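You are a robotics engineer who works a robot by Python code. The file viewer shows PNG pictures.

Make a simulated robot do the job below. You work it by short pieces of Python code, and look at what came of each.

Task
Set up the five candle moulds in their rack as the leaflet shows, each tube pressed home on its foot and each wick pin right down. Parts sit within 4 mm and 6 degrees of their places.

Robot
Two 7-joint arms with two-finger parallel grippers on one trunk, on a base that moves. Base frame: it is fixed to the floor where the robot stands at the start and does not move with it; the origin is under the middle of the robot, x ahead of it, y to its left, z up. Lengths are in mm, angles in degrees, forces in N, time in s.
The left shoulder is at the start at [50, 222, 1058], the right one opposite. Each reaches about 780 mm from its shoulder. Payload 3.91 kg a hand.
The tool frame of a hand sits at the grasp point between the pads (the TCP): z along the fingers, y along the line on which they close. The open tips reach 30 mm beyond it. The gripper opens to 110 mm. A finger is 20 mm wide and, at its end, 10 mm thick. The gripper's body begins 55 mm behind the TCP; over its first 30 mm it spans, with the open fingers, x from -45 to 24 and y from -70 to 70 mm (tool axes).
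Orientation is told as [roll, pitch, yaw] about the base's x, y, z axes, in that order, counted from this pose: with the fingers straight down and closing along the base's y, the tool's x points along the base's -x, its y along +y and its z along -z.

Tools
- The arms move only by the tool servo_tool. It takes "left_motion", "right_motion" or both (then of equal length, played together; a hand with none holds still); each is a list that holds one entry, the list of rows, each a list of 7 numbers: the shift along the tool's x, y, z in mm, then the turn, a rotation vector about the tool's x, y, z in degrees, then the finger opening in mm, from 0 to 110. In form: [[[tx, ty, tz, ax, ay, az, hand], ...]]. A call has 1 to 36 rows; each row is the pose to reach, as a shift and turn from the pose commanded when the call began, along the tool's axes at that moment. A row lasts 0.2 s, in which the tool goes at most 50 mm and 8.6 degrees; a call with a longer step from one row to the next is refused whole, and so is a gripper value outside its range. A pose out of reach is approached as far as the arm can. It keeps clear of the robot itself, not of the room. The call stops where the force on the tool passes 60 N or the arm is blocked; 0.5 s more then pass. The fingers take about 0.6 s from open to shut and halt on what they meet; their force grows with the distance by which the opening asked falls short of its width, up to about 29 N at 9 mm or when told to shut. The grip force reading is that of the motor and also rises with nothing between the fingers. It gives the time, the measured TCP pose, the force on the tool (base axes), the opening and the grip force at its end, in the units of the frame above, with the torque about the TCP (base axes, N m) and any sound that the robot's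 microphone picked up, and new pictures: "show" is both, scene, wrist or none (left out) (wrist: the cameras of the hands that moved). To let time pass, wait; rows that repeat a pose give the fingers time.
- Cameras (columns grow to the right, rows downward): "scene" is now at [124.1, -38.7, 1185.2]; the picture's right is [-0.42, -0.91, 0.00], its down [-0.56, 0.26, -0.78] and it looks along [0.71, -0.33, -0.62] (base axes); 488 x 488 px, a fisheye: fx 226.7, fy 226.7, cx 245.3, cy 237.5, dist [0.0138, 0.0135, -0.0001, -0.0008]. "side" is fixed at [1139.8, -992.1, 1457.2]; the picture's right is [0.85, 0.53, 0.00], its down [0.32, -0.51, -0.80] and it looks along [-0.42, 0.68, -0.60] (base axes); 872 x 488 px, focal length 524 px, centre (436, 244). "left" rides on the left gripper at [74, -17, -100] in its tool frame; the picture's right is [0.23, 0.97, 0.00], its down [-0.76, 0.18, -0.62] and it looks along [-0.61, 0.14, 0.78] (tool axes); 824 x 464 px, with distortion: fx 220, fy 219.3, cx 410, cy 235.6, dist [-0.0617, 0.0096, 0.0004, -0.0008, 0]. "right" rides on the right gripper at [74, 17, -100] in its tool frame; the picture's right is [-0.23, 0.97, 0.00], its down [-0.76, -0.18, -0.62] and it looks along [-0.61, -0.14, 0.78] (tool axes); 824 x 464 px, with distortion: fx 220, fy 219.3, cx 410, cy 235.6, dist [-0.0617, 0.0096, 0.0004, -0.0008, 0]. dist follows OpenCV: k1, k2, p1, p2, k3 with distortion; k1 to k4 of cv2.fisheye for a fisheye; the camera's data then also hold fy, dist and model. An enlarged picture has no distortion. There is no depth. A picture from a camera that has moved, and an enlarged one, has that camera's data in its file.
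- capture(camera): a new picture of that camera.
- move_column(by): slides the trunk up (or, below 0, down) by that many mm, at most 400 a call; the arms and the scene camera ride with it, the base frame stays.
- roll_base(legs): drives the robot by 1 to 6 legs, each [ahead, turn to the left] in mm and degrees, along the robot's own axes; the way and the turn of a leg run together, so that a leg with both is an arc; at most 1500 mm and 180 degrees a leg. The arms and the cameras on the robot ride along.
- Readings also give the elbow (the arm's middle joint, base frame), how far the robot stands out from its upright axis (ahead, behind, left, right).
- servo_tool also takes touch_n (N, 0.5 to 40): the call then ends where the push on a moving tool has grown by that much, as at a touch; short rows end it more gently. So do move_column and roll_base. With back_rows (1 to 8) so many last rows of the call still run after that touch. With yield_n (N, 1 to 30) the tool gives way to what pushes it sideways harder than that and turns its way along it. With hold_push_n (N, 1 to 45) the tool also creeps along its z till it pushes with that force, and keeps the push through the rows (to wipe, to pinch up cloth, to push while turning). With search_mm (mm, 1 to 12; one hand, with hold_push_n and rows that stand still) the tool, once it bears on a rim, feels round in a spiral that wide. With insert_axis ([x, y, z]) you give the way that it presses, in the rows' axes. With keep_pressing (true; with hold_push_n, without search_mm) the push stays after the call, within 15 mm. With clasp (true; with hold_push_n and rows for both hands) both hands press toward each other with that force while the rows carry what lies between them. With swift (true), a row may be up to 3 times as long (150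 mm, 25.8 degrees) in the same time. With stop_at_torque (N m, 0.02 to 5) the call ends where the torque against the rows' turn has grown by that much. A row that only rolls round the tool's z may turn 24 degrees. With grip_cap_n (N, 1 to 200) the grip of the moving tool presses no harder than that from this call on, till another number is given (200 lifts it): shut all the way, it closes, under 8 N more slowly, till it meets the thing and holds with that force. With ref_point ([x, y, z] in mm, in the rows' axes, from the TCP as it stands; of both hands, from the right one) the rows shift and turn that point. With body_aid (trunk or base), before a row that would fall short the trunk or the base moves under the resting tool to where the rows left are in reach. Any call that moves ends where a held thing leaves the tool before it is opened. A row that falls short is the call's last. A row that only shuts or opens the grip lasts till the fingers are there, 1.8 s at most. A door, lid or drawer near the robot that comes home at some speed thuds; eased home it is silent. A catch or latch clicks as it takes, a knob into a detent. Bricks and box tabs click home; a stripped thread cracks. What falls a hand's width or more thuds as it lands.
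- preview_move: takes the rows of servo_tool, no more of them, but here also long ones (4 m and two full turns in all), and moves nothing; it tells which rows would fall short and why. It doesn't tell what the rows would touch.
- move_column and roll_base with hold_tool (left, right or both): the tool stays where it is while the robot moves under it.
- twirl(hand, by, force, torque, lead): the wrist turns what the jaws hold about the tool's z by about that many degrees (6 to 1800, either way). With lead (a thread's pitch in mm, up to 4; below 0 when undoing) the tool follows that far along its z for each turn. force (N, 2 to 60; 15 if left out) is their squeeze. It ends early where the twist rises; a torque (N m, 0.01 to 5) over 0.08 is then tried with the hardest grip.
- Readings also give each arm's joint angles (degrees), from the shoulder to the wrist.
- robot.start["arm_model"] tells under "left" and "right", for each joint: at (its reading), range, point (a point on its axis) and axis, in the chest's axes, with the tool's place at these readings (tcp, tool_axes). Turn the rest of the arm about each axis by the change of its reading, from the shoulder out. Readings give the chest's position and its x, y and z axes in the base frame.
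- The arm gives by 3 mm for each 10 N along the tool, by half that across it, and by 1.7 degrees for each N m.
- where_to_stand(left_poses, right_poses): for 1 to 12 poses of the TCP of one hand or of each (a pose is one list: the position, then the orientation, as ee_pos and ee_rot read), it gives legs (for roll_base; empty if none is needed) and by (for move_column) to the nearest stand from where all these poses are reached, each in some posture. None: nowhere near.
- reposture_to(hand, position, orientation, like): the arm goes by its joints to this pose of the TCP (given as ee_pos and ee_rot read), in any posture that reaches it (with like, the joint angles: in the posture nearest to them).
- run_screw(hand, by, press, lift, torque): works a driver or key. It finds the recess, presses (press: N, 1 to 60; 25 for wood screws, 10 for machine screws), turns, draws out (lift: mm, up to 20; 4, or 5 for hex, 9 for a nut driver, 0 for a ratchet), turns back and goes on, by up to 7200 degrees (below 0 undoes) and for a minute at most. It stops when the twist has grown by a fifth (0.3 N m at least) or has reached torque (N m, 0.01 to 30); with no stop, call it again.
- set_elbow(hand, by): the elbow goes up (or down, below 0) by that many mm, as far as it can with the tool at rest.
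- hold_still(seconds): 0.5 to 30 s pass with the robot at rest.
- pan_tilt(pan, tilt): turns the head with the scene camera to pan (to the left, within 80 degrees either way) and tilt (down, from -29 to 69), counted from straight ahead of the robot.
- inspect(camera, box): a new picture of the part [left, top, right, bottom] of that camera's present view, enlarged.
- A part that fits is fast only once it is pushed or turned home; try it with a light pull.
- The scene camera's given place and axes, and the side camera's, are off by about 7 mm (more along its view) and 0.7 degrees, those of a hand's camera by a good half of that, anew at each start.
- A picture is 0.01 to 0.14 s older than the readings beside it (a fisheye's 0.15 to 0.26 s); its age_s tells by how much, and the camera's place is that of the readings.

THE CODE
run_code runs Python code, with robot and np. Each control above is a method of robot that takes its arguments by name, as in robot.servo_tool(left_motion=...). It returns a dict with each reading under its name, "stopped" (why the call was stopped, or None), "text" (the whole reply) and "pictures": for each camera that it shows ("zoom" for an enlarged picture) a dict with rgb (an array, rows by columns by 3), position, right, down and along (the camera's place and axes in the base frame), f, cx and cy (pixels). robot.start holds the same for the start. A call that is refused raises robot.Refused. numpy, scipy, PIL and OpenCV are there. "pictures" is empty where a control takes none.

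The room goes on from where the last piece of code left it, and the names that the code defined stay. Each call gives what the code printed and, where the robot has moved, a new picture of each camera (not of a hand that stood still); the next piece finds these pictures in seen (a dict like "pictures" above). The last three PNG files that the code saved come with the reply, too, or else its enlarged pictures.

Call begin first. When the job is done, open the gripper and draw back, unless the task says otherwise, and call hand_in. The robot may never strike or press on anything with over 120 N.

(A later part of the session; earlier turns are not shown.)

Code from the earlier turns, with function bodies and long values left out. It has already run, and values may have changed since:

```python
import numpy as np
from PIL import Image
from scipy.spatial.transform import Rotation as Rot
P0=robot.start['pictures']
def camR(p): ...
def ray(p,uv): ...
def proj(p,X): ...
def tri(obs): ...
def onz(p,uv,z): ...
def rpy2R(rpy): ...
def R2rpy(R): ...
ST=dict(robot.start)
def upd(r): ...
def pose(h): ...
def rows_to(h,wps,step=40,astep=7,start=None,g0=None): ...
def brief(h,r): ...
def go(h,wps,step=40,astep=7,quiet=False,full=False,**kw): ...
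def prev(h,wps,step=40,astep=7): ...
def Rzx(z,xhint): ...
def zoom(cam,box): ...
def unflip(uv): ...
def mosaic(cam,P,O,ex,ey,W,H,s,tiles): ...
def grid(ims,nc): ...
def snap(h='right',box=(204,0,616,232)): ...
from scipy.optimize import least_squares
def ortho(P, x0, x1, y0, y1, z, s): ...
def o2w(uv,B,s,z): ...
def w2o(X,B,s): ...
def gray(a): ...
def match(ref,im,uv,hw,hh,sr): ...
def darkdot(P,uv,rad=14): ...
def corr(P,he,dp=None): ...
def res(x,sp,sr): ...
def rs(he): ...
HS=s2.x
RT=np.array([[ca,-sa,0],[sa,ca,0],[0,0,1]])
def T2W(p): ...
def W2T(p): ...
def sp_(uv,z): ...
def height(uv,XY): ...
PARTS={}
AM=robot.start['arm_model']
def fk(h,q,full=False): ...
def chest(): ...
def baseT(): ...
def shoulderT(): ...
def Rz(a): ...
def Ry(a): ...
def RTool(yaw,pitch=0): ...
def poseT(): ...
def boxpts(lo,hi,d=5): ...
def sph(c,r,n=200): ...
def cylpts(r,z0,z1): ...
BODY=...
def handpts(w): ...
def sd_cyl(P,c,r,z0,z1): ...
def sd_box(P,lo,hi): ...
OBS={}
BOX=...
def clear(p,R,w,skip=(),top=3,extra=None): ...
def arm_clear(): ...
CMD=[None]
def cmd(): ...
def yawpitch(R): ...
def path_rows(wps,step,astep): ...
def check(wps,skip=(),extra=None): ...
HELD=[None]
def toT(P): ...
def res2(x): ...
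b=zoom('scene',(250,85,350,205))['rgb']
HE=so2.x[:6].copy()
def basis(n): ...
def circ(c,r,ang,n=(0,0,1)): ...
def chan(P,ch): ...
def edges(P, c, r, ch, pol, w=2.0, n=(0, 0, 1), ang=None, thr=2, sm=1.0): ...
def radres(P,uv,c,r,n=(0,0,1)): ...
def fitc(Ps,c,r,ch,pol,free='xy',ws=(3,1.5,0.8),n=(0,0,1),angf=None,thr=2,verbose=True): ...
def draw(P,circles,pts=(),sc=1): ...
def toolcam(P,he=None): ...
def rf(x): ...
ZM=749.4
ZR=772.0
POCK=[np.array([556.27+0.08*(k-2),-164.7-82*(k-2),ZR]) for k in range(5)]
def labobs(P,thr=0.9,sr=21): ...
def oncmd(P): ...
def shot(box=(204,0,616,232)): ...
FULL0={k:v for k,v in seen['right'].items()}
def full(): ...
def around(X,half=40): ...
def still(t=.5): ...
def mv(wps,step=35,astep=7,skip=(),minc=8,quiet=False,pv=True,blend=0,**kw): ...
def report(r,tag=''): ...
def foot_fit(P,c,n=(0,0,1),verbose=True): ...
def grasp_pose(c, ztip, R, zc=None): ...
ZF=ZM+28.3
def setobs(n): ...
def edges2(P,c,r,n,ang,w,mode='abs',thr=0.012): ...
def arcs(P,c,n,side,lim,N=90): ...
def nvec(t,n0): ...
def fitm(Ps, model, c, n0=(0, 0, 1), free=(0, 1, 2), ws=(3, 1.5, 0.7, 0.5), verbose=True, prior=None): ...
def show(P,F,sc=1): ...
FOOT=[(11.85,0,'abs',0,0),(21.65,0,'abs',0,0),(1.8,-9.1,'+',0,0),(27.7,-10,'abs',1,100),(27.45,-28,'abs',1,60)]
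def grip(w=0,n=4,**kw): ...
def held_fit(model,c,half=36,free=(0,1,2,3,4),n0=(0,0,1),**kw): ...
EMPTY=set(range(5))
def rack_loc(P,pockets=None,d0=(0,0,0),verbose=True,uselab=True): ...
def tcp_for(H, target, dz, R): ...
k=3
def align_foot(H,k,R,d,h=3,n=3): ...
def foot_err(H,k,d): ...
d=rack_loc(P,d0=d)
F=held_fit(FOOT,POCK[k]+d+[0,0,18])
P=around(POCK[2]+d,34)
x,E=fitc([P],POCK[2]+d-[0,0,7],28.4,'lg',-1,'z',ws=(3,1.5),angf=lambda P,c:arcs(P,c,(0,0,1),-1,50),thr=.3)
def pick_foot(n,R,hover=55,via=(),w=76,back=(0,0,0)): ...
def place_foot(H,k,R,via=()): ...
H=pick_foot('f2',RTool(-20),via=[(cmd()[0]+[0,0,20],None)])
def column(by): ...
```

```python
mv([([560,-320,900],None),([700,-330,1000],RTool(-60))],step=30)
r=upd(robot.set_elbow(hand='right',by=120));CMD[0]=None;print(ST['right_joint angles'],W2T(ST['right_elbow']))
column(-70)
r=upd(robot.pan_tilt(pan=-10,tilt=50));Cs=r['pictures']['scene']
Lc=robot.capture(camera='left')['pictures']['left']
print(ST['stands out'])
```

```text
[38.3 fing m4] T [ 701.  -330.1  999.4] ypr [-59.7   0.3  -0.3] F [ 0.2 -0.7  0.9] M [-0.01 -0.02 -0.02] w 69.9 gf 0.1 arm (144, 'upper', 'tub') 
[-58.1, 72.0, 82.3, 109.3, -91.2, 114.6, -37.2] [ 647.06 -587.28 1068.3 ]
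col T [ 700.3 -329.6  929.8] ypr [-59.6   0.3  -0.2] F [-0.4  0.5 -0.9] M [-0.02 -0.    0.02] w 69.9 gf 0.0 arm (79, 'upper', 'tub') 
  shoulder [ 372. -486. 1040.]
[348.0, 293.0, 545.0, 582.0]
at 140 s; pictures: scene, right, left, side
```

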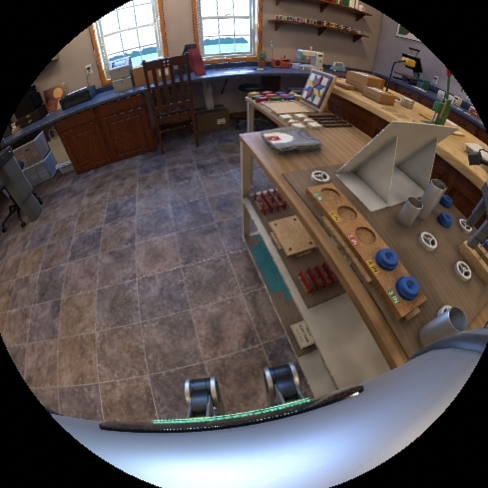

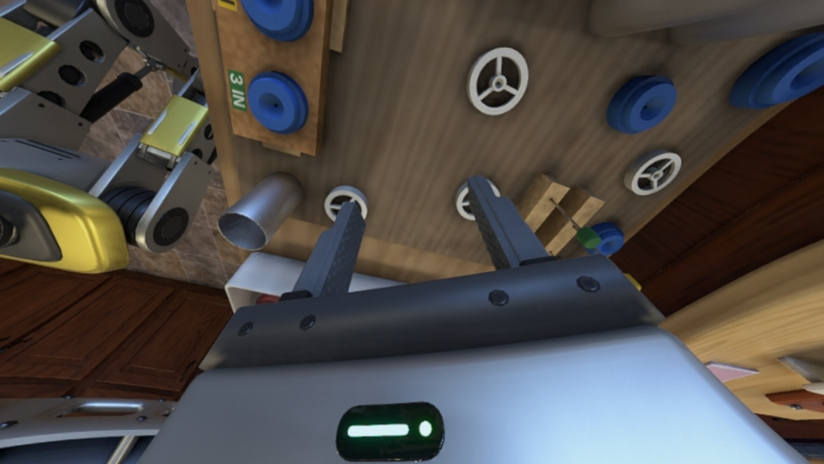

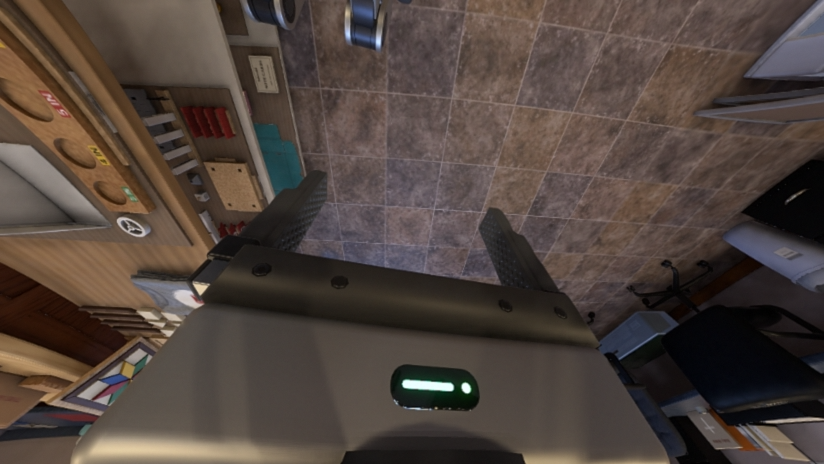

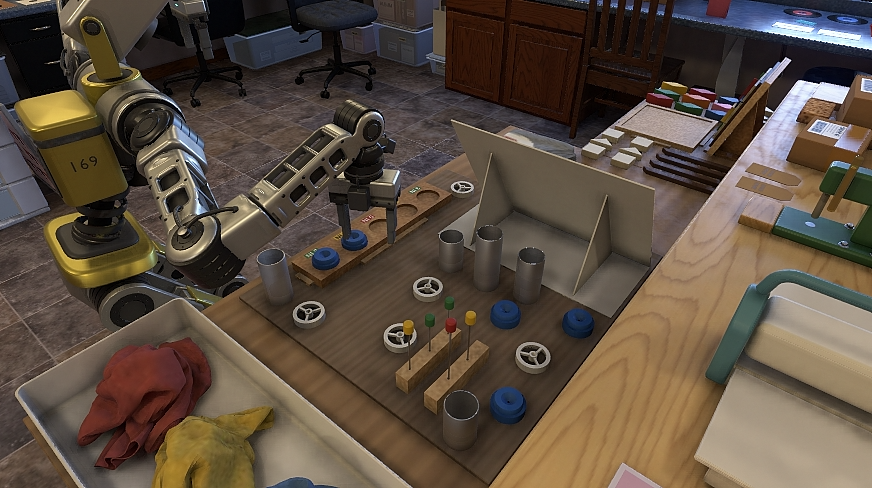

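```python
c_,Rc_=chest()
def rob(X): return Rc_.T@(X-np.array([c_[0],c_[1],0]))
X,e=tri([(Cs,(200,390)),(Lc,(366,23))]);print('left knee',rob(X),e)
X,e=tri([(Cs,(282,377)),(Lc,(272,2))]);print('right knee',rob(X),e,W2T(X))
X,e=tri([(Cs,(302,334)),(Lc,(262,73))]);print('card',W2T(X),e);zl=X[2]
print('low shelf edge',W2T(onz(Lc,(286,70),zl)),W2T(onz(Lc,(296,130),zl)),W2T(onz(Cs,(290,352),zl)),W2T(onz(Cs,(265,287),zl)))
X,e=tri([(Cs,(292,235)),(Lc,(232,184))]);print('board',W2T(X),e);zl=X[2]-15
print('mid shelf edge',W2T(onz(Lc,(238,70),zl)),W2T(onz(Lc,(262,170),zl)))
Rr=corr(seen['right'],HE)
print('tub corner',W2T(tri([(corr(seen['side'],HS),(178,299)),(Rr,(252,254))])[0]))
```

```text
left knee [163.12 116.1  418.6 ] [0.9, 0.9]
right knee [ 165.19 -144.4   356.44] [2.1, 2.1] [ 312.58 -360.04  356.44]
card [ 527.89 -191.12   96.27] [5.3, 5.3]
low shelf edge [ 430.03 -200.34   96.27] [440.14  30.07  96.27] [ 436.21 -255.17   96.27] [450.81 105.13  96.27]
board [563.79 141.06 434.94] [3.5, 3.5]
mid shelf edge [ 418.32 -207.61  419.94] [443.9   90.71 419.94]
tub corner [ 475.32 -588.28  779.06]
at 140 s; pictures: none, as the robot has not moved
```

```python
def drive(legs):
    t0=ST['clock'];r=upd(robot.roll_base(legs=[[float(a),float(b)] for a,b in legs]));CMD[0]=None
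    print('base',baseT().round(1),'shoulder',shoulderT().round(0),'dt',round(r['clock']-t0,1),r['stopped']);report(r);return r
mv([([680,-380,960],None)],step=20)
b=baseT();drive([[0,75-b[2]]])
drive([[110,0]])
```

```text
Traceback (most recent call last):
  File "code44", line 4, in <module>
    mv([([680,-380,960],None)],step=20)
    ~~^^^^^^^^^^^^^^^^^^^^^^^^^^^^^^^^^
  File "code31", line 35, in mv
    if 'every row' not in t: raise Exception(t)
                             ^^^^^^^^^^^^^^^^^^
Exception: right hand would fall short: row 2, 3, 4 (row 2: joint 1, 6 at its end (1 is at the shoulder); short by 8.0 mm and 0.0 degrees; another posture of the arm reaches the last pose; with body_aid the robot looks for a place from which the rows are in reach)
at 140 s; pictures: scene, side
```

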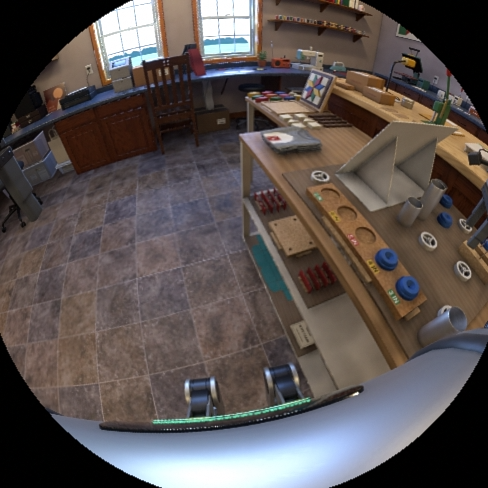

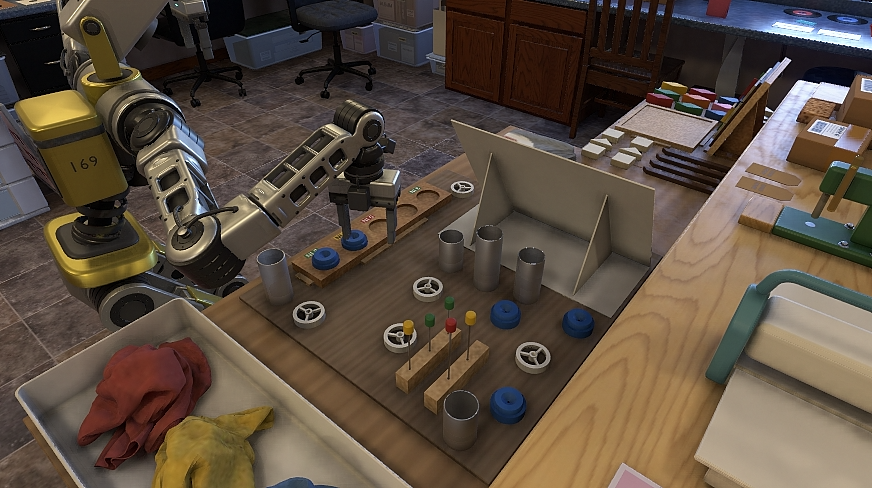

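```python
LIM=np.array(AM['right']['range'],float)
def ik(pT,RTt,q0,fix=None,ch=None):
    c,Rc=chest() if ch is None else ch
    p=Rc.T@(T2W(pT)-c);Rg=Rc.T@RT@RTt
    def f(q):
        t,Rt=fk('right',q);o=np.r_[t-p,200*Rot.from_matrix(Rg.T@Rt).as_rotvec(),0.01*(q-q0)]
        return o if fix is None else np.r_[o,3*(q[fix[0]]-fix[1])]
    s_=least_squares(f,np.clip(q0,LIM[:,0]+.5,LIM[:,1]-.5),bounds=(LIM[:,0],LIM[:,1]));return s_.x,np.linalg.norm(s_.fun[:6])
def elbowT(q):
    c,Rc=chest();t,Rt,pts,axs=fk('right',q,True);return W2T(c+Rc@pts[3]),W2T(c+Rc@t)
p,R=poseT();qc=np.array(ST['right_joint angles'])
for j1 in(30,50,70,90):
    q,e=ik(p,R,np.array([j1,110,-50,109,-80,100,-40.]),(0,j1));print(q.round(0),round(e,1),elbowT(q)[0].round(0))
q,e=ik(p,R,np.array([50,110,-50,109,-80,100,-40.]),(0,50))
for t in np.linspace(0,1,6): print([a.round(0) for a in elbowT(qc+(q-qc)*t)])
```

```text
[ 30. 127. -44. 109. -62.  74. -47.] 0.0 [ 606. -593. 1191.]
[ 50. 117. -50. 109. -73.  87. -41.] 0.0 [ 629. -609. 1127.]
[ 70. 111. -61. 109. -80.  97. -39.] 0.0 [ 641. -609. 1080.]
[ 90. 108. -75. 109. -84. 105. -38.] 0.0 [ 646. -603. 1045.]
[array([ 649., -591., 1002.]), array([ 699., -331.,  929.])]
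[array([ 664., -540., 1010.]), array([ 655., -266.,  917.])]
[array([ 669., -512., 1044.]), array([ 630., -234.,  923.])]
[array([ 665., -515., 1089.]), array([ 636., -236.,  933.])]
[array([ 651., -551., 1122.]), array([ 667., -270.,  939.])]
[array([ 629., -609., 1127.]), array([ 700., -330.,  929.])]
at 140 s; pictures: none, as the robot has not moved
```

```python
def repost(pT,RTt,like):
    r=upd(robot.reposture_to(hand='right',position=[float(a) for a in T2W(pT)],orientation=[float(a) for a in R2rpy(RT@RTt)],like=[float(a) for a in like]));CMD[0]=None
    report(r,'rep');print('  ',ST['right_joint angles'],W2T(ST['right_elbow']).round(0));return r
column(110)
p,R=poseT();q,e=ik(p,RTool(-60),q,(0,50))
repost(p,RTool(-60),q)
mv([([690,-390,1040],RTool(-120))],step=25);print(ST['right_joint angles'],W2T(ST['right_elbow']).round(0))
```

```text
col T [ 700.2 -330.9 1039.2] ypr [-59.6   0.3  -0.3] F [-0.2 -0.2  0.9] M [ 0.   -0.01 -0.03] w 69.9 gf 0.0 arm (189, 'upper', 'tub') 
  shoulder [ 373. -485. 1149.]
rep T [ 700.6 -332.5 1040.2] ypr [-60.2   0.1  -0.1] F [0.4 1.1 0.5] M [ 0.01  0.01 -0.02] w 69.9 gf 0.0 arm (261, 'upper', 'tub') 
   [47.7, 118.3, -49.1, 109.4, -71.6, 85.8, -41.0] [ 625. -609. 1247.]
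[182.2 fing tA] T [ 689.3 -386.6 1038.8] ypr [-119.7   -0.3    0. ] F [0.6 0.4 0.1] M [-0.05  0.    0.  ] w 69.9 gf 0.1 arm (264, 'upper', 'tub') 
[46.8, 132.4, -56.7, 116.7, -65.6, 77.0, 10.9] [ 583. -645. 1287.]
at 149 s; pictures: scene, right, left, side
```

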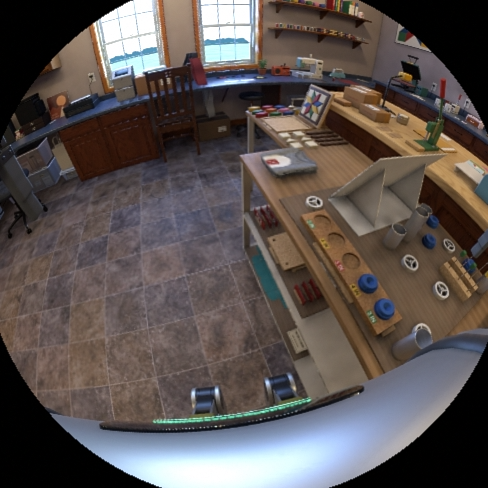

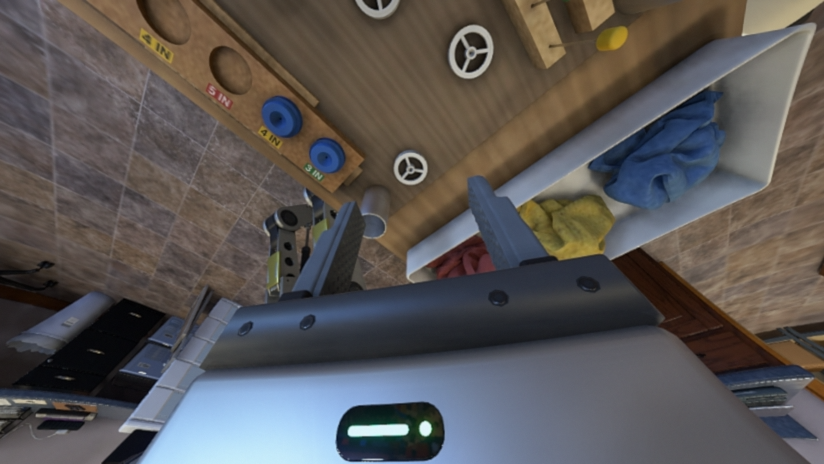

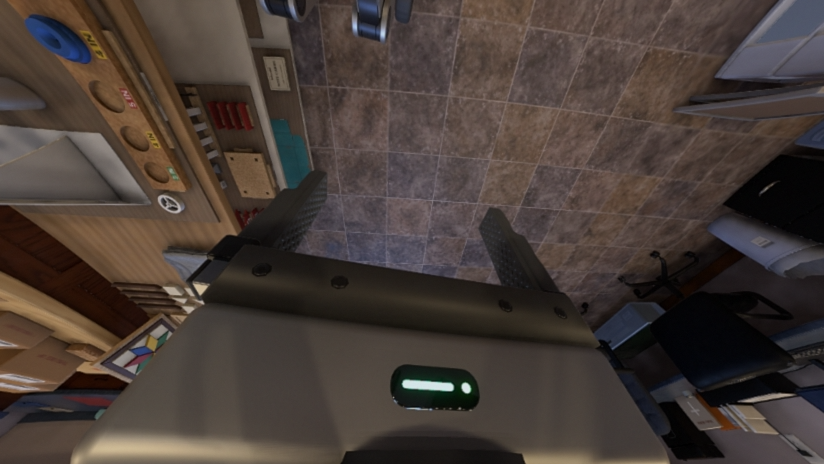

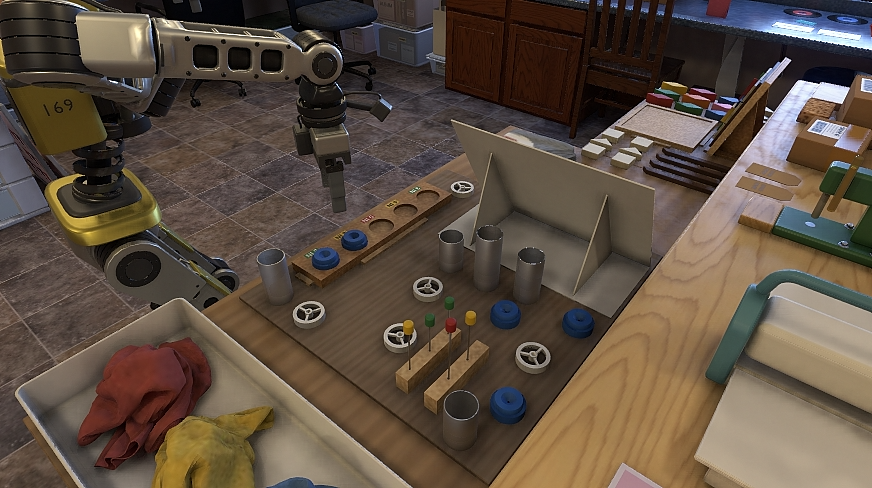

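```python
def gp(n,R):
    p=PARTS[n]
    if n[0]=='f': return grasp_pose(p,ZM+8.5,R),70
    if n[0]=='w': return grasp_pose(p,ZM+4.5,R),74
    if n[0]=='t': return grasp_pose(p,p[2]-42,R,p[2]-20),66
    if n[0]=='p': return grasp_pose(p,p[2]-20,R,p[2]-10),30
def best(n,sh,skip=(),dmax=576,verbose=3):
    out=[]
    for yaw in range(-260,-99,10):
        for pit in(0,4,8,11,14,17,20,24,28):
            R=RTool(yaw,pit);g,w=gp(n,R);wr=g-190*R[:,2];D=np.hypot(*(wr-sh)[:2]);D=np.hypot(D,25)
            if D>dmax: continue
            c=clear(g,R,w,(n,'table')+tuple(skip),1)[0];out.append((min(c[0],25)-pit*.3,yaw,pit,round(D),c));break
    out.sort(reverse=True);return [o[1:] for o in out[:verbose]]
for sh in([424,-280,990],[424,-320,990],[424,-370,990],[412,-320,990]):
    print(sh)
    for n,sk in[('f3',()),('f4',('f3',)),('f5',('f3','f4')),('tE',('f3','f4','f5')),('tD',('f3','f4','f5')),('w5',('f3','f4','f5'))]: print('  ',n,best(n,np.array(sh),sk))
```

```text
[424, -280, 990]
   f3 [(-230, 0, 507, (7.8, 'box', 'tD')), (-120, 0, 507, (7.0, 'body', 'tC')), (-130, 0, 507, (7.0, 'body', 'tC'))]
   f4 [(-120, 28, 570, (11.8, 'body', 'tD')), (-200, 20, 572, (9.1, 'box', 'tD')), (-210, 24, 571, (8.7, 'box', 'tD'))]
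   f5 [(-220, 17, 572, (6.1, 'body', 'pR')), (-200, 14, 574, (2.3, 'cam', 'counter')), (-190, 14, 573, (-3.0, 'cam', 'counter'))]
   tE [(-190, 14, 569, (10.8, 'wrist', 'pR')), (-180, 14, 571, (3.7, 'body', 'pR')), (-220, 14, 572, (3.3, 'box', 'pR'))]
   tD [(-170, 0, 522, (23.5, 'box', 'tC')), (-160, 0, 522, (23.2, 'box', 'tC')), (-130, 0, 522, (22.8, 'box', 'tC'))]
   w5 [(-230, 11, 571, (20.4, 'fing', 'b2')), (-120, 14, 571, (21.2, 'cam', 'counter')), (-250, 24, 573, (23.8, 'fing', 'b2'))]
[424, -320, 990]
   f3 [(-230, 0, 514, (7.8, 'box', 'tD')), (-120, 0, 514, (7.0, 'body', 'tC')), (-130, 0, 514, (7.0, 'body', 'tC'))]
   f4 [(-120, 28, 575, (11.8, 'body', 'tD')), (-180, 20, 572, (7.0, 'cam', 'counter')), (-170, 20, 570, (4.1, 'cam', 'counter'))]
   f5 [(-220, 17, 569, (6.1, 'body', 'pR')), (-200, 14, 569, (2.3, 'cam', 'counter')), (-210, 14, 573, (-0.4, 'body', 'pR'))]
   tE [(-190, 11, 568, (13.6, 'box', 'pR')), (-180, 11, 569, (10.1, 'body', 'pR')), (-220, 11, 572, (8.6, 'box', 'pR'))]
   tD [(-170, 0, 534, (23.5, 'box', 'tC')), (-160, 0, 534, (23.2, 'box', 'tC')), (-130, 0, 534, (22.8, 'box', 'tC'))]
   w5 [(-110, 17, 575, (24.8, 'body', 'counter')), (-230, 11, 575, (20.4, 'fing', 'b2')), (-220, 11, 570, (18.7, 'fing', 'b2'))]
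[424, -370, 990]
   f3 [(-230, 0, 526, (7.8, 'box', 'tD')), (-120, 0, 526, (7.0, 'body', 'tC')), (-130, 0, 526, (7.0, 'body', 'tC'))]
   f4 [(-160, 24, 571, (9.5, 'box', 'tD')), (-150, 24, 572, (5.0, 'body', 'tD')), (-170, 24, 572, (2.6, 'box', 'tD'))]
   f5 [(-220, 17, 569, (6.1, 'body', 'pR')), (-200, 14, 568, (2.3, 'cam', 'counter')), (-210, 14, 572, (-0.4, 'body', 'pR'))]
   tE [(-220, 8, 572, (14.1, 'box', 'pR')), (-210, 8, 570, (12.8, 'box', 'pR')), (-230, 8, 575, (12.6, 'box', 'pR'))]
   tD [(-170, 0, 553, (23.5, 'box', 'tC')), (-160, 0, 553, (23.2, 'box', 'tC')), (-130, 0, 553, (22.8, 'box', 'tC'))]
   w5 [(-110, 17, 576, (24.8, 'body', 'counter')), (-120, 14, 573, (21.2, 'cam', 'counter')), (-210, 11, 573, (20.1, 'fing', 'b2'))]
[412, -320, 990]
   f3 [(-230, 0, 525, (7.8, 'box', 'tD')), (-120, 0, 525, (7.0, 'body', 'tC')), (-130, 0, 525, (7.0, 'body', 'tC'))]
   f4 [(-160, 24, 567, (9.5, 'box', 'tD')), (-150, 24, 570, (5.0, 'body', 'tD')), (-180, 24, 571, (3.1, 'box', 'tD'))]
   f5 [(-190, 17, 569, (4.5, 'wrist', 'pY2')), (-200, 17, 571, (3.4, 'body', 'pR')), (-220, 20, 573, (3.6, 'body', 'pY2'))]
   tE [(-190, 14, 569, (10.8, 'wrist', 'pR')), (-180, 14, 571, (3.7, 'body', 'pR')), (-220, 14, 575, (3.3, 'box', 'pR'))]
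   tD [(-170, 0, 545, (23.5, 'box', 'tC')), (-160, 0, 545, (23.2, 'box', 'tC')), (-130, 0, 545, (22.8, 'box', 'tC'))]
   w5 [(-230, 17, 576, (20.4, 'fing', 'b2')), (-210, 14, 568, (19.1, 'fing', 'b2')), (-220, 14, 574, (18.6, 'fing', 'b2'))]
at 149 s; pictures: none, as the robot has not moved
```

```python
b=baseT();drive([[0,73.5-b[2]]])
drive([[110,0]])
```

```text
base [ 145.9 -498.8   73.6] shoulder [ 373. -514. 1150.] dt 1.1 None
 T [ 699.8 -460.5 1037.2] ypr [-127.5   -0.1    0. ] F [ 0.1 -0.2 -0.5] M [-0.03  0.02  0.01] w 69.9 gf 0.2 arm (254, 'upper', 'tub') 
base [ 159.6 -449.4   73.6] shoulder [ 387. -464. 1150.] dt 3.8 stopped in leg 1: the robot was blocked (the scanner: something stands in the base's way); the commanded pose is now the measured one
 T [ 714.8 -410.6 1038.8] ypr [-127.5   -0.1    0. ] F [ 0.7 -0.6  0. ] M [0.   0.05 0.01] w 69.9 gf 0.0 arm (260, 'upper', 'tA') ['stops so far: 1', "stopped in leg 1: the robot was blocked (the scanner: something stands in the base's way); the commanded pose is now the measured one"]
at 154 s; pictures: scene, right, left, side
```

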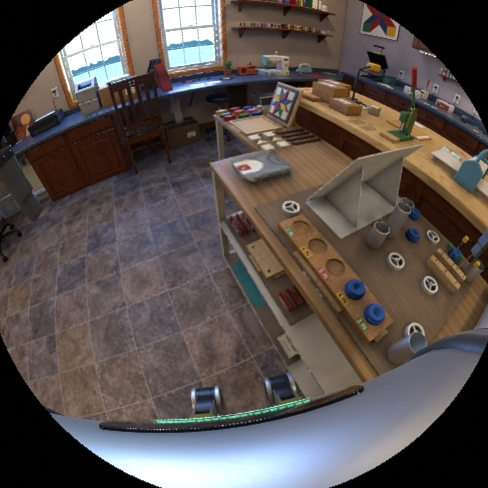

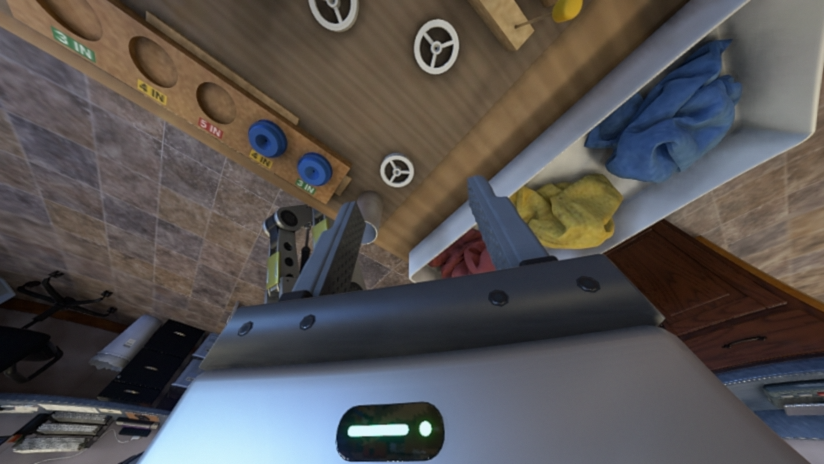

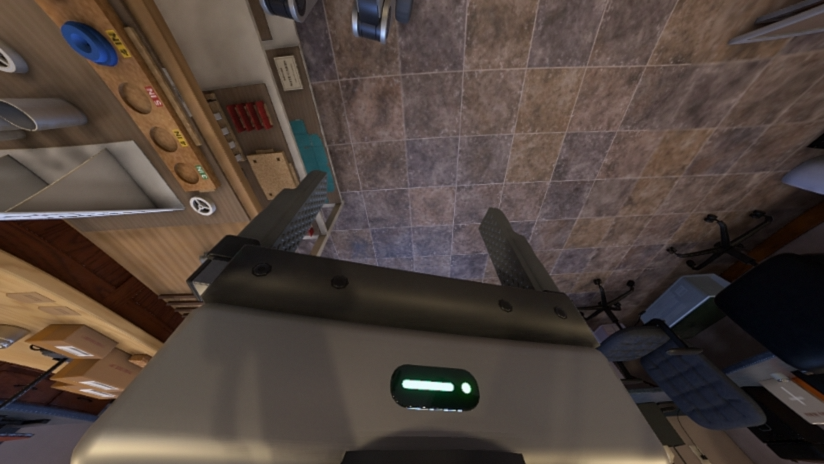

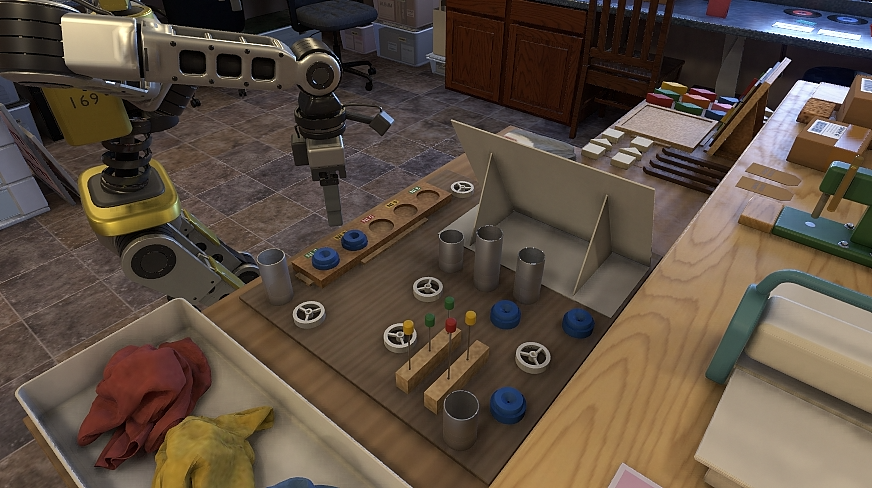

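```python
Sc=corr(seen['side'],HS)
Lc=seen['left'];Cs=seen['scene'];C0=P0['scene']
for z in(880,900,920,940,960):
    print(z,'side',W2T(onz(Sc,(560,410),z))[0].round(),'scene0',[W2T(onz(C0,uv,z))[:2].round() for uv in[(60,180),(140,160),(240,150),(305,145)]],'scene',[W2T(onz(Cs,uv,z))[0].round() for uv in[(330,118),(440,180)]])
Pf=toolcam(FULL0)
for uv in[(203,372),(664,323),(238,305),(607,255)]:
    v=ray(Pf,uv);o=Pf['position'];print(uv,'x=24:',o+v*(24-o[0])/v[0],'z=-55:',o+v*(-55-o[2])/v[2])
print(robot.where_to_stand(right_poses=[[*map(float,T2W([1040,-380,790])),0,0,0]])['text'])
print(robot.where_to_stand(left_poses=[[*map(float,T2W([1040,-380,790])),0,0,0]])['text'])
```

```text
880 side 1136.0 scene0 [array([1197.,  598.]), array([1205.,  165.]), array([1134., -306.]), array([1160., -672.])] scene [np.float64(1102.0), np.float64(1210.0)]
900 side 1141.0 scene0 [array([1127.,  557.]), array([1134.,  153.]), array([1068., -287.]), array([1093., -629.])] scene [np.float64(1054.0), np.float64(1157.0)]
920 side 1146.0 scene0 [array([1057.,  517.]), array([1063.,  140.]), array([1002., -269.]), array([1025., -587.])] scene [np.float64(1007.0), np.float64(1104.0)]
940 side 1151.0 scene0 [array([987., 476.]), array([993., 128.]), array([ 936., -250.]), array([ 957., -544.])] scene [np.float64(960.0), np.float64(1051.0)]
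960 side 1155.0 scene0 [array([917., 435.]), array([922., 116.]), array([ 871., -232.]), array([ 890., -501.])] scene [np.float64(913.0), np.float64(998.0)]
(203, 372) x=24: [ 24.   -51.02 -75.98] z=-55: [ -26.7  -121.78  -55.  ]
(664, 323) x=24: [ 24.    53.37 -75.55] z=-55: [-24.59  93.59 -55.  ]
(238, 305) x=24: [ 24.   -54.53 -55.22] z=-55: [ 23.74 -54.9  -55.  ]
(607, 255) x=24: [ 24.    54.75 -57.  ] z=-55: [ 21.56  56.84 -55.  ]
legs: None
by: None
legs: None
by: None
at 154 s; pictures: scene, side
```

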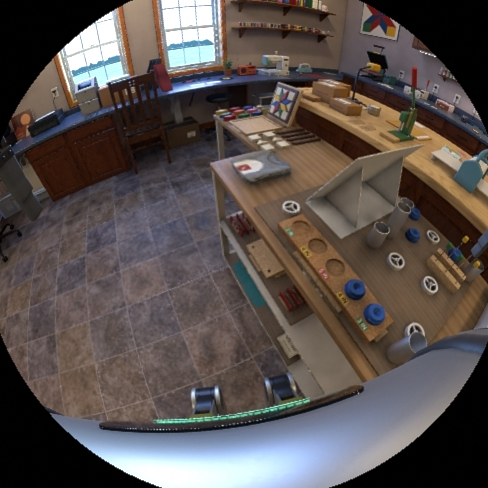

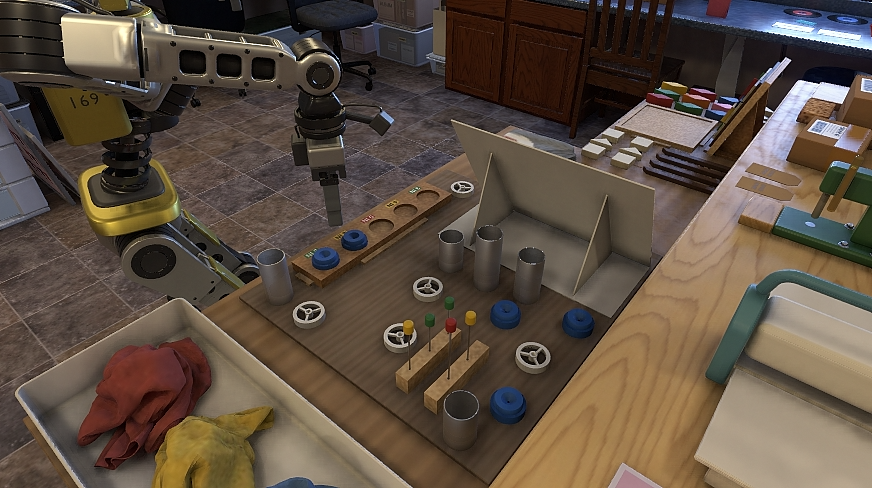

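```python
BODY['body']=boxpts([-25,-57,-118],[25,57,-55],6)
def handpts(w):
    f=np.r_[boxpts([-10,w/2,15],[10,w/2+10,30]),boxpts([-10,w/2,-45],[10,w/2+16,15]),boxpts([-12,w/2-2,-72],[12,w/2+18,-45])]
    return dict(BODY,fing=np.r_[f,f*[1,-1,1]])
BOX['counter']=([1132,-700,0],[1800,1200,905])
def best2(n,su,skip=(),dmax=578,yaws=range(-270,-89,5),N=4):
    out=[]
    for yaw in yaws:
        for pit in np.arange(0,66,2):
            R=RTool(yaw,pit);g,w=gp(n,R);wr=g-190*R[:,2]
            if wr[0]-su>dmax: continue
            c=clear(g,R,w,(n,'table')+tuple(skip),1)[0];out.append((min(c[0],25)-pit*.15,yaw,int(pit),wr.round().tolist(),c));break
    out.sort(reverse=True);return [o[1:] for o in out[:N]]
for n,sk in[('f3',()),('f3',('tD',)),('f4',('f3',)),('f4',('f3','tD')),('f5',('f3','f4')),('f5',('f3','f4','w5','tE')),('tE',('f3','f4')),('w5',('f3','f4'))]:
    print(n,sk)
    for o in best2(n,384,sk): print('    ',o)
```

```text
f3 ()
     (-115, 0, [926.0, -214.0, 978.0], (18.7, 'body', 'tC'))
     (-90, 0, [926.0, -214.0, 978.0], (18.1, 'body', 'tC'))
     (-110, 0, [926.0, -214.0, 978.0], (16.7, 'body', 'tC'))
     (-120, 0, [926.0, -214.0, 978.0], (16.7, 'body', 'tD'))
f3 ('tD',)
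     (-175, 0, [926.0, -214.0, 978.0], (28.8, 'body', 'tC'))
     (-180, 0, [926.0, -214.0, 978.0], (29.8, 'box', 'tC'))
     (-185, 0, [926.0, -214.0, 978.0], (28.6, 'box', 'tC'))
     (-190, 0, [926.0, -214.0, 978.0], (28.1, 'box', 'tC'))
f4 ('f3',)
     (-125, 42, [961.0, -264.0, 921.0], (20.1, 'body', 'tD'))
     (-130, 36, [962.0, -243.0, 936.0], (14.6, 'body', 'tD'))
     (-160, 24, [960.0, -177.0, 959.0], (9.5, 'box', 'tD'))
     (-180, 22, [962.0, -147.0, 962.0], (7.2, 'box', 'tD'))
f4 ('f3', 'tD')
     (-125, 42, [961.0, -264.0, 921.0], (21.7, 'fing', 'lbase'))
     (-130, 36, [962.0, -243.0, 936.0], (19.3, 'fing', 'lbase'))
     (-135, 34, [958.0, -232.0, 940.0], (17.3, 'fing', 'lbase'))
     (-140, 30, [960.0, -216.0, 948.0], (15.4, 'fing', 'lbase'))
f5 ('f3', 'f4')
     (-240, 48, [961.0, -244.0, 905.0], (6.5, 'body', 'pY2'))
     (-235, 40, [961.0, -268.0, 926.0], (0.8, 'body', 'pY2'))
     (-185, 22, [960.0, -373.0, 962.0], (-4.8, 'box', 'pY2'))
     (-190, 22, [961.0, -366.0, 962.0], (-5.1, 'wrist', 'pY2'))
f5 ('f3', 'f4', 'w5', 'tE')
     (-240, 48, [961.0, -244.0, 905.0], (6.5, 'body', 'pY2'))
     (-235, 40, [961.0, -268.0, 926.0], (0.8, 'body', 'pY2'))
     (-185, 22, [960.0, -373.0, 962.0], (-4.8, 'box', 'pY2'))
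     (-120, 48, [961.0, -517.0, 905.0], (-1.0, 'body', 'pR'))
tE ('f3', 'f4')
     (-135, 22, [959.0, -518.0, 989.0], (16.6, 'fing', 'b2'))
     (-140, 20, [959.0, -509.0, 992.0], (16.3, 'body', 'pR'))
     (-145, 18, [961.0, -501.0, 994.0], (14.7, 'body', 'pR'))
     (-130, 24, [960.0, -527.0, 986.0], (14.7, 'fing', 'b2'))
w5 ('f3', 'f4')
     (-180, 16, [960.0, -271.0, 965.0], (26.8, 'body', 'pY2'))
     (-185, 16, [961.0, -266.0, 965.0], (31.2, 'fing', 'f5'))
     (-190, 16, [961.0, -261.0, 965.0], (31.8, 'fing', 'b2'))
     (-155, 18, [959.0, -299.0, 963.0], (28.1, 'fing', 'f5'))
at 154 s; pictures: none, as the robot has not moved
```

```python
print('table end',W2T(onz(Sc,(22,422),743)),W2T(onz(Sc,(68,484),743)),'tub rim',W2T(onz(Sc,(17,392),850)),W2T(onz(Sc,(17,392),820)))
drive([[-690,0]])
b=baseT();drive([[0,0-b[2]]])
r=upd(robot.pan_tilt(pan=10,tilt=40));Cs=toT(r['pictures']['scene'])
```

```text
table end [ 462.24 -875.38  743.  ] [ 625.12 -871.97  743.  ] tub rim [ 523.91 -856.74  850.  ] [ 486.98 -857.46  820.  ]
base [  -36.6 -1111.8    73.2] shoulder [  191. -1128.  1150.] dt 4.0 None
 T [  516.6 -1077.3  1037.8] ypr [-127.9    0.     0. ] F [0.1 0.4 0.8] M [ 0.03 -0.01  0.03] w 69.9 gf 0.0 arm (364, 'fore', 'tub') ['stops so far: 1']
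base [  -36.5 -1111.6    -0.4] shoulder [   12. -1334.  1150.] dt 3.7 None
 T [  153.1 -1633.9  1038. ] ypr [158.5   0.   -0.1] F [ 0.4 -0.  -0.4] M [-0.03  0.01 -0.02] w 69.9 gf 0.1 arm (629, 'upper', 'tub') ['stops so far: 1']
at 163 s; pictures: scene, right, left, side
```

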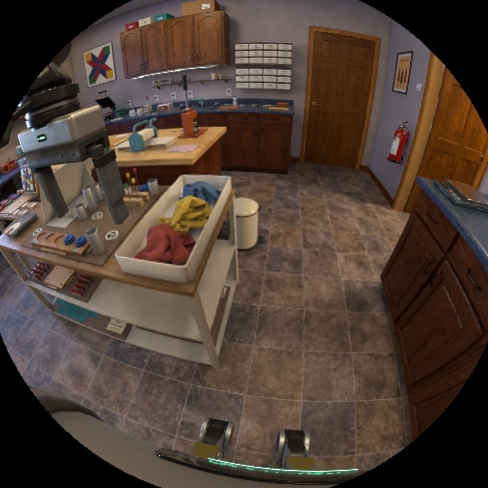

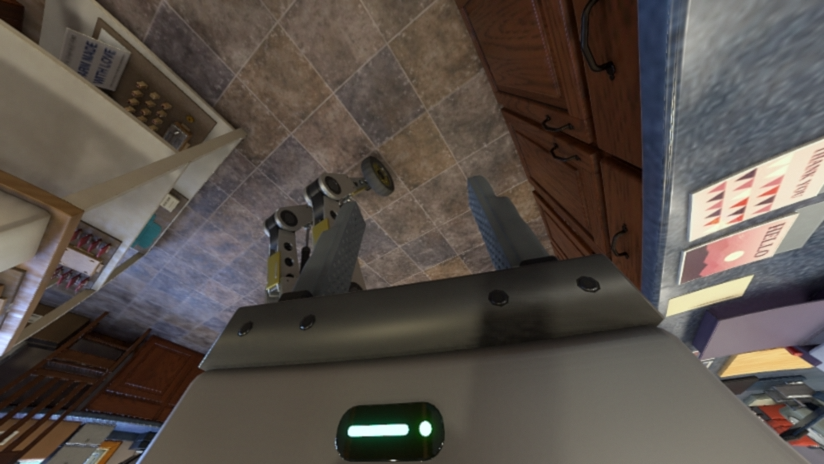

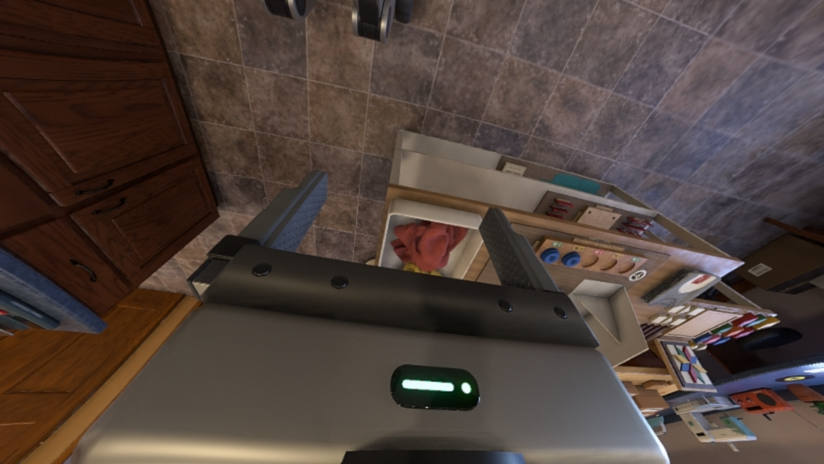

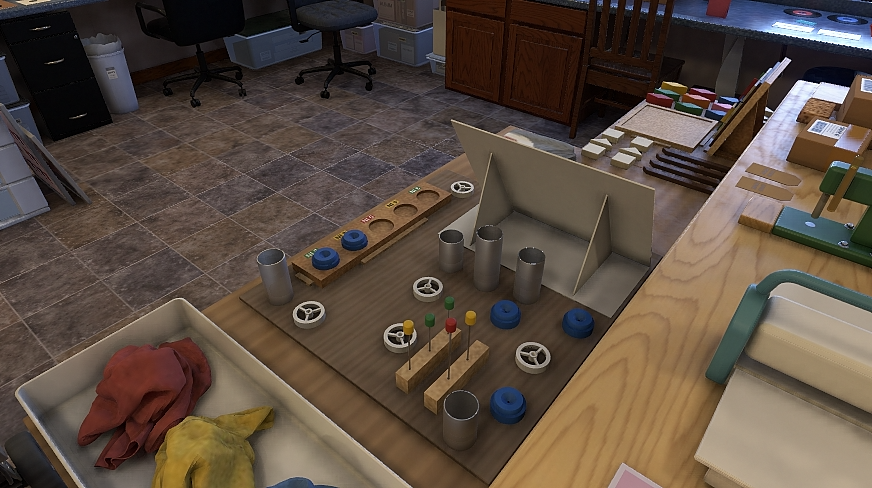

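```python
for n,uv,z in[('table leg near',(216,364),0),('table leg far',(237,283),0),('bin bottom',(247,250),0),('bin right',(257,243),0),('top near corner',(192,292),743),('top far corner',(235,193),743),('cab base far',(383,283),0),('cab base',(412,400),0),('cab top far',(418,179),900),('cab top',(485,268),900),('counter corner',(187,162),900),('counter corner2',(226,128),900),('tub',(186,268),830),('tub far',(232,177),830)]:
    print(n,onz(Cs,uv,z).round(0))
Rr=toT(corr(seen['right'],HE))
for uv,z in[((668,10),900),((660,250),900),((245,133),0),((82,212),743),((470,40),0),((530,190),0)]: print(uv,onz(Rr,uv,z).round(0))
print(tri([(Cs,(186,268)),(toT(Sc),(17,392))]))
```

```text
table leg near [ 476. -866.    0.]
table leg far [1084. -871.    0.]
bin bottom [1437. -886.    0.]
bin right [1537. -956.    0.]
top near corner [ 448. -880.  743.]
top far corner [1041. -888.  743.]
cab base far [ 1220. -2011.     0.]
cab base [  310. -2037.     0.]
cab top far [ 1161. -1848.   900.]
cab top [  510. -1815.   900.]
counter corner [1033. -662.  900.]
counter corner2 [1756. -674.  900.]
tub [ 463. -873.  830.]
tub far [1036. -877.  830.]
(668, 10) [  133. -1867.   900.]
(660, 250) [ -182. -1872.   900.]
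(245, 133) [ 475. -855.    0.]
(82, 212) [ 442. -914.  743.]
(470, 40) [  159. -1922.     0.]
(530, 190) [ -640. -1921.     0.]
(array([ 478.52, -860.6 ,  811.65]), [3.2, 3.2])
at 163 s; pictures: none, as the robot has not moved
```

```python
BOX['tub']=([465,-875,ZM],[1100,-598,835]);BOX['table']=([450,-882,0],[1100,500,ZM])
def turn_to(phi,tol=0.7):
    for i in range(3):
        e=(phi-baseT()[2]+180)%360-180
        if abs(e)<tol: break
        r=upd(robot.roll_base(legs=[[0,float(e*(0.975 if abs(e)>20 else 1))]]));CMD[0]=None
        assert not r['stopped'],r['stopped']
def goto(u,v,back=False):
    b=baseT();d=np.array([u,v])-b[:2];turn_to(np.degrees(np.arctan2(d[1],d[0]))+(180 if back else 0))
    b=baseT();L_=(np.array([u,v])-b[:2])@[np.cos(np.radians(b[2])),np.sin(np.radians(b[2]))]
    r=drive([[L_,0]]);assert not r['stopped']
goto(280,-1220)
goto(1010,-1186)
```

```text
base [  276.9 -1219.1   -18.9] shoulder [  252. -1445.  1149.] dt 2.5 None
 T [  291.9 -1776.1  1037.8] ypr [140.   -0.1   0. ] F [-0.4 -0.8  0.9] M [0.   0.   0.02] w 69.9 gf 0.1 arm (617, 'upper', 'tub') ['stops so far: 1']
base [ 1019.2 -1182.5     3.5] shoulder [ 1083. -1401.  1149.] dt 4.1 None
 T [ 1245.8 -1689.7  1037.7] ypr [162.3   0.1   0. ] F [-0.3  0.5 -0.1] M [ 0.02 -0.04 -0.03] w 69.9 gf 0.1 arm (545, 'upper', 'tub') ['stops so far: 1']
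at 173 s; pictures: scene, right, left, side
```

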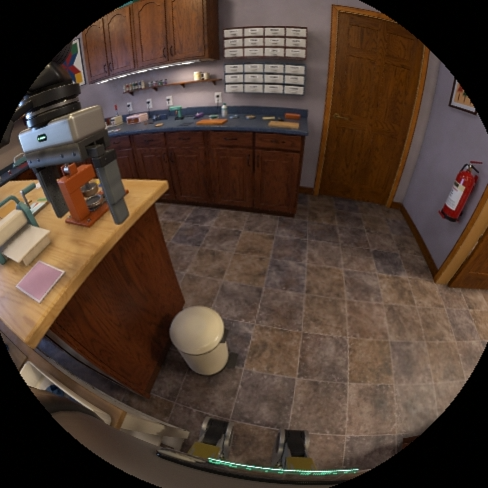

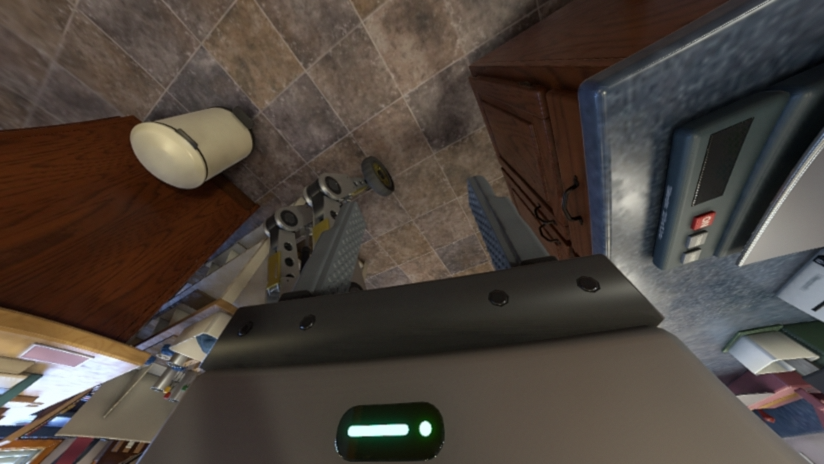

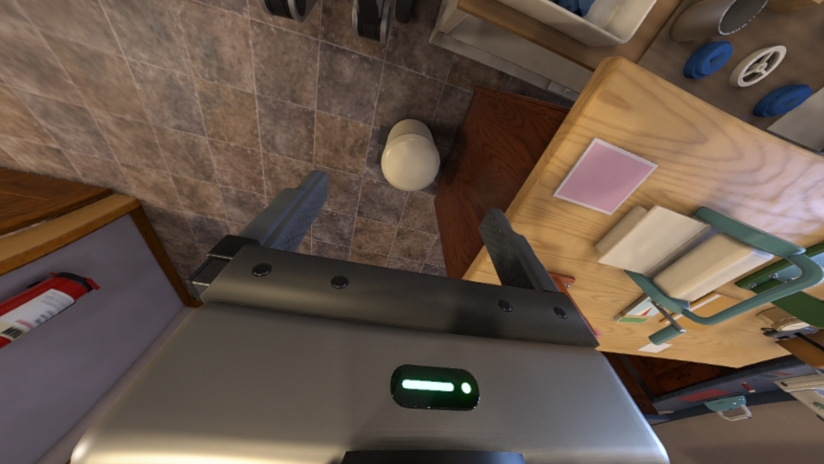

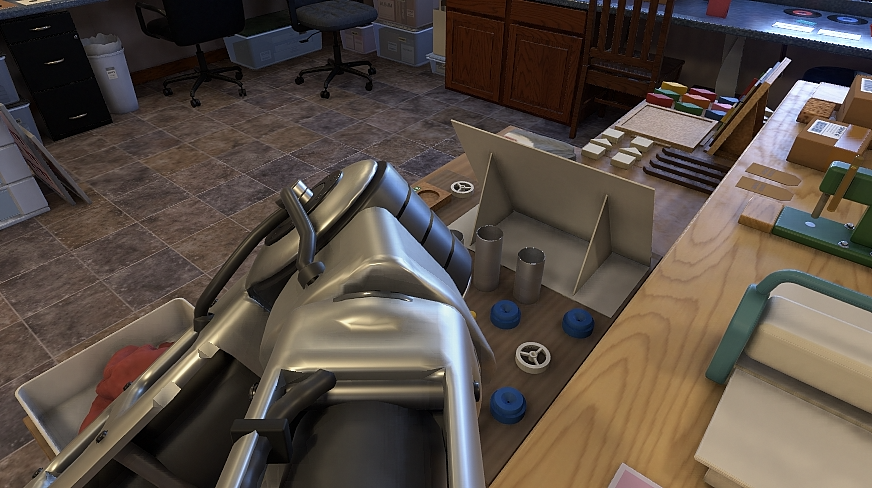

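```python
turn_to(167)
print(baseT(),shoulderT());report(ST|{'text':''})
r=upd(robot.pan_tilt(pan=-60,tilt=42))
print(ST['right_joint angles'])
def best3(n,sh,skip=(),dmax=576,yaws=range(-180,180,10),N=5):
    out=[]
    for yaw in yaws:
        for pit in np.arange(0,40,2):
            R=RTool(yaw,pit);g,w=gp(n,R);wr=g-190*R[:,2];D=np.linalg.norm((wr-sh)[:2])
            if D>dmax: continue
            c=clear(g,R,w,(n,'table')+tuple(skip),1)[0];out.append((min(c[0],25)-pit*.5,yaw,int(pit),round(D),c));break
    out.sort(reverse=True);return [o[1:] for o in out[:N]]
for n,sk in[('tE',()),('f5',('tE',)),('w5',('tE','f5'))]: print(n,best3(n,shoulderT(),sk,570))
```

```text
[ 1019.52 -1182.25   166.89] [1021.24 -954.51 1149.34]
 T [ 947.8 -630.1 1037.7] ypr [-34.2  -0.1   0. ] F [ 0.  -0.3 -0.7] M [ 0.   -0.02 -0.01] w 69.9 gf 0.0 arm (256, 'upper', 'tub') ['']
[46.7, 132.3, -56.7, 116.7, -65.6, 76.8, 11.0]
tE [(130, 0, 489, (23.7, 'fing', 'f5')), (120, 0, 489, (21.6, 'fing', 'b2')), (160, 0, 489, (20.9, 'fing', 'f5')), (140, 0, 489, (20.6, 'fing', 'f5')), (150, 0, 489, (19.9, 'fing', 'f5'))]
f5 [(-50, 2, 569, (28.9, 'body', 'pR')), (-60, 2, 568, (27.5, 'body', 'counter')), (-70, 2, 568, (28.1, 'body', 'counter')), (-80, 2, 567, (25.7, 'body', 'pY2')), (-90, 2, 567, (27.7, 'body', 'pR'))]
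w5 [(-70, 36, 567, (16.6, 'wrist', 'counter')), (-80, 34, 566, (14.0, 'fing', 'b2')), (-90, 32, 570, (7.6, 'body', 'pY2')), (-100, 34, 566, (-6.2, 'body', 'pY2')), (-110, 36, 567, (-7.6, 'wrist', 'pR'))]
at 182 s; pictures: scene, right, left, side
```

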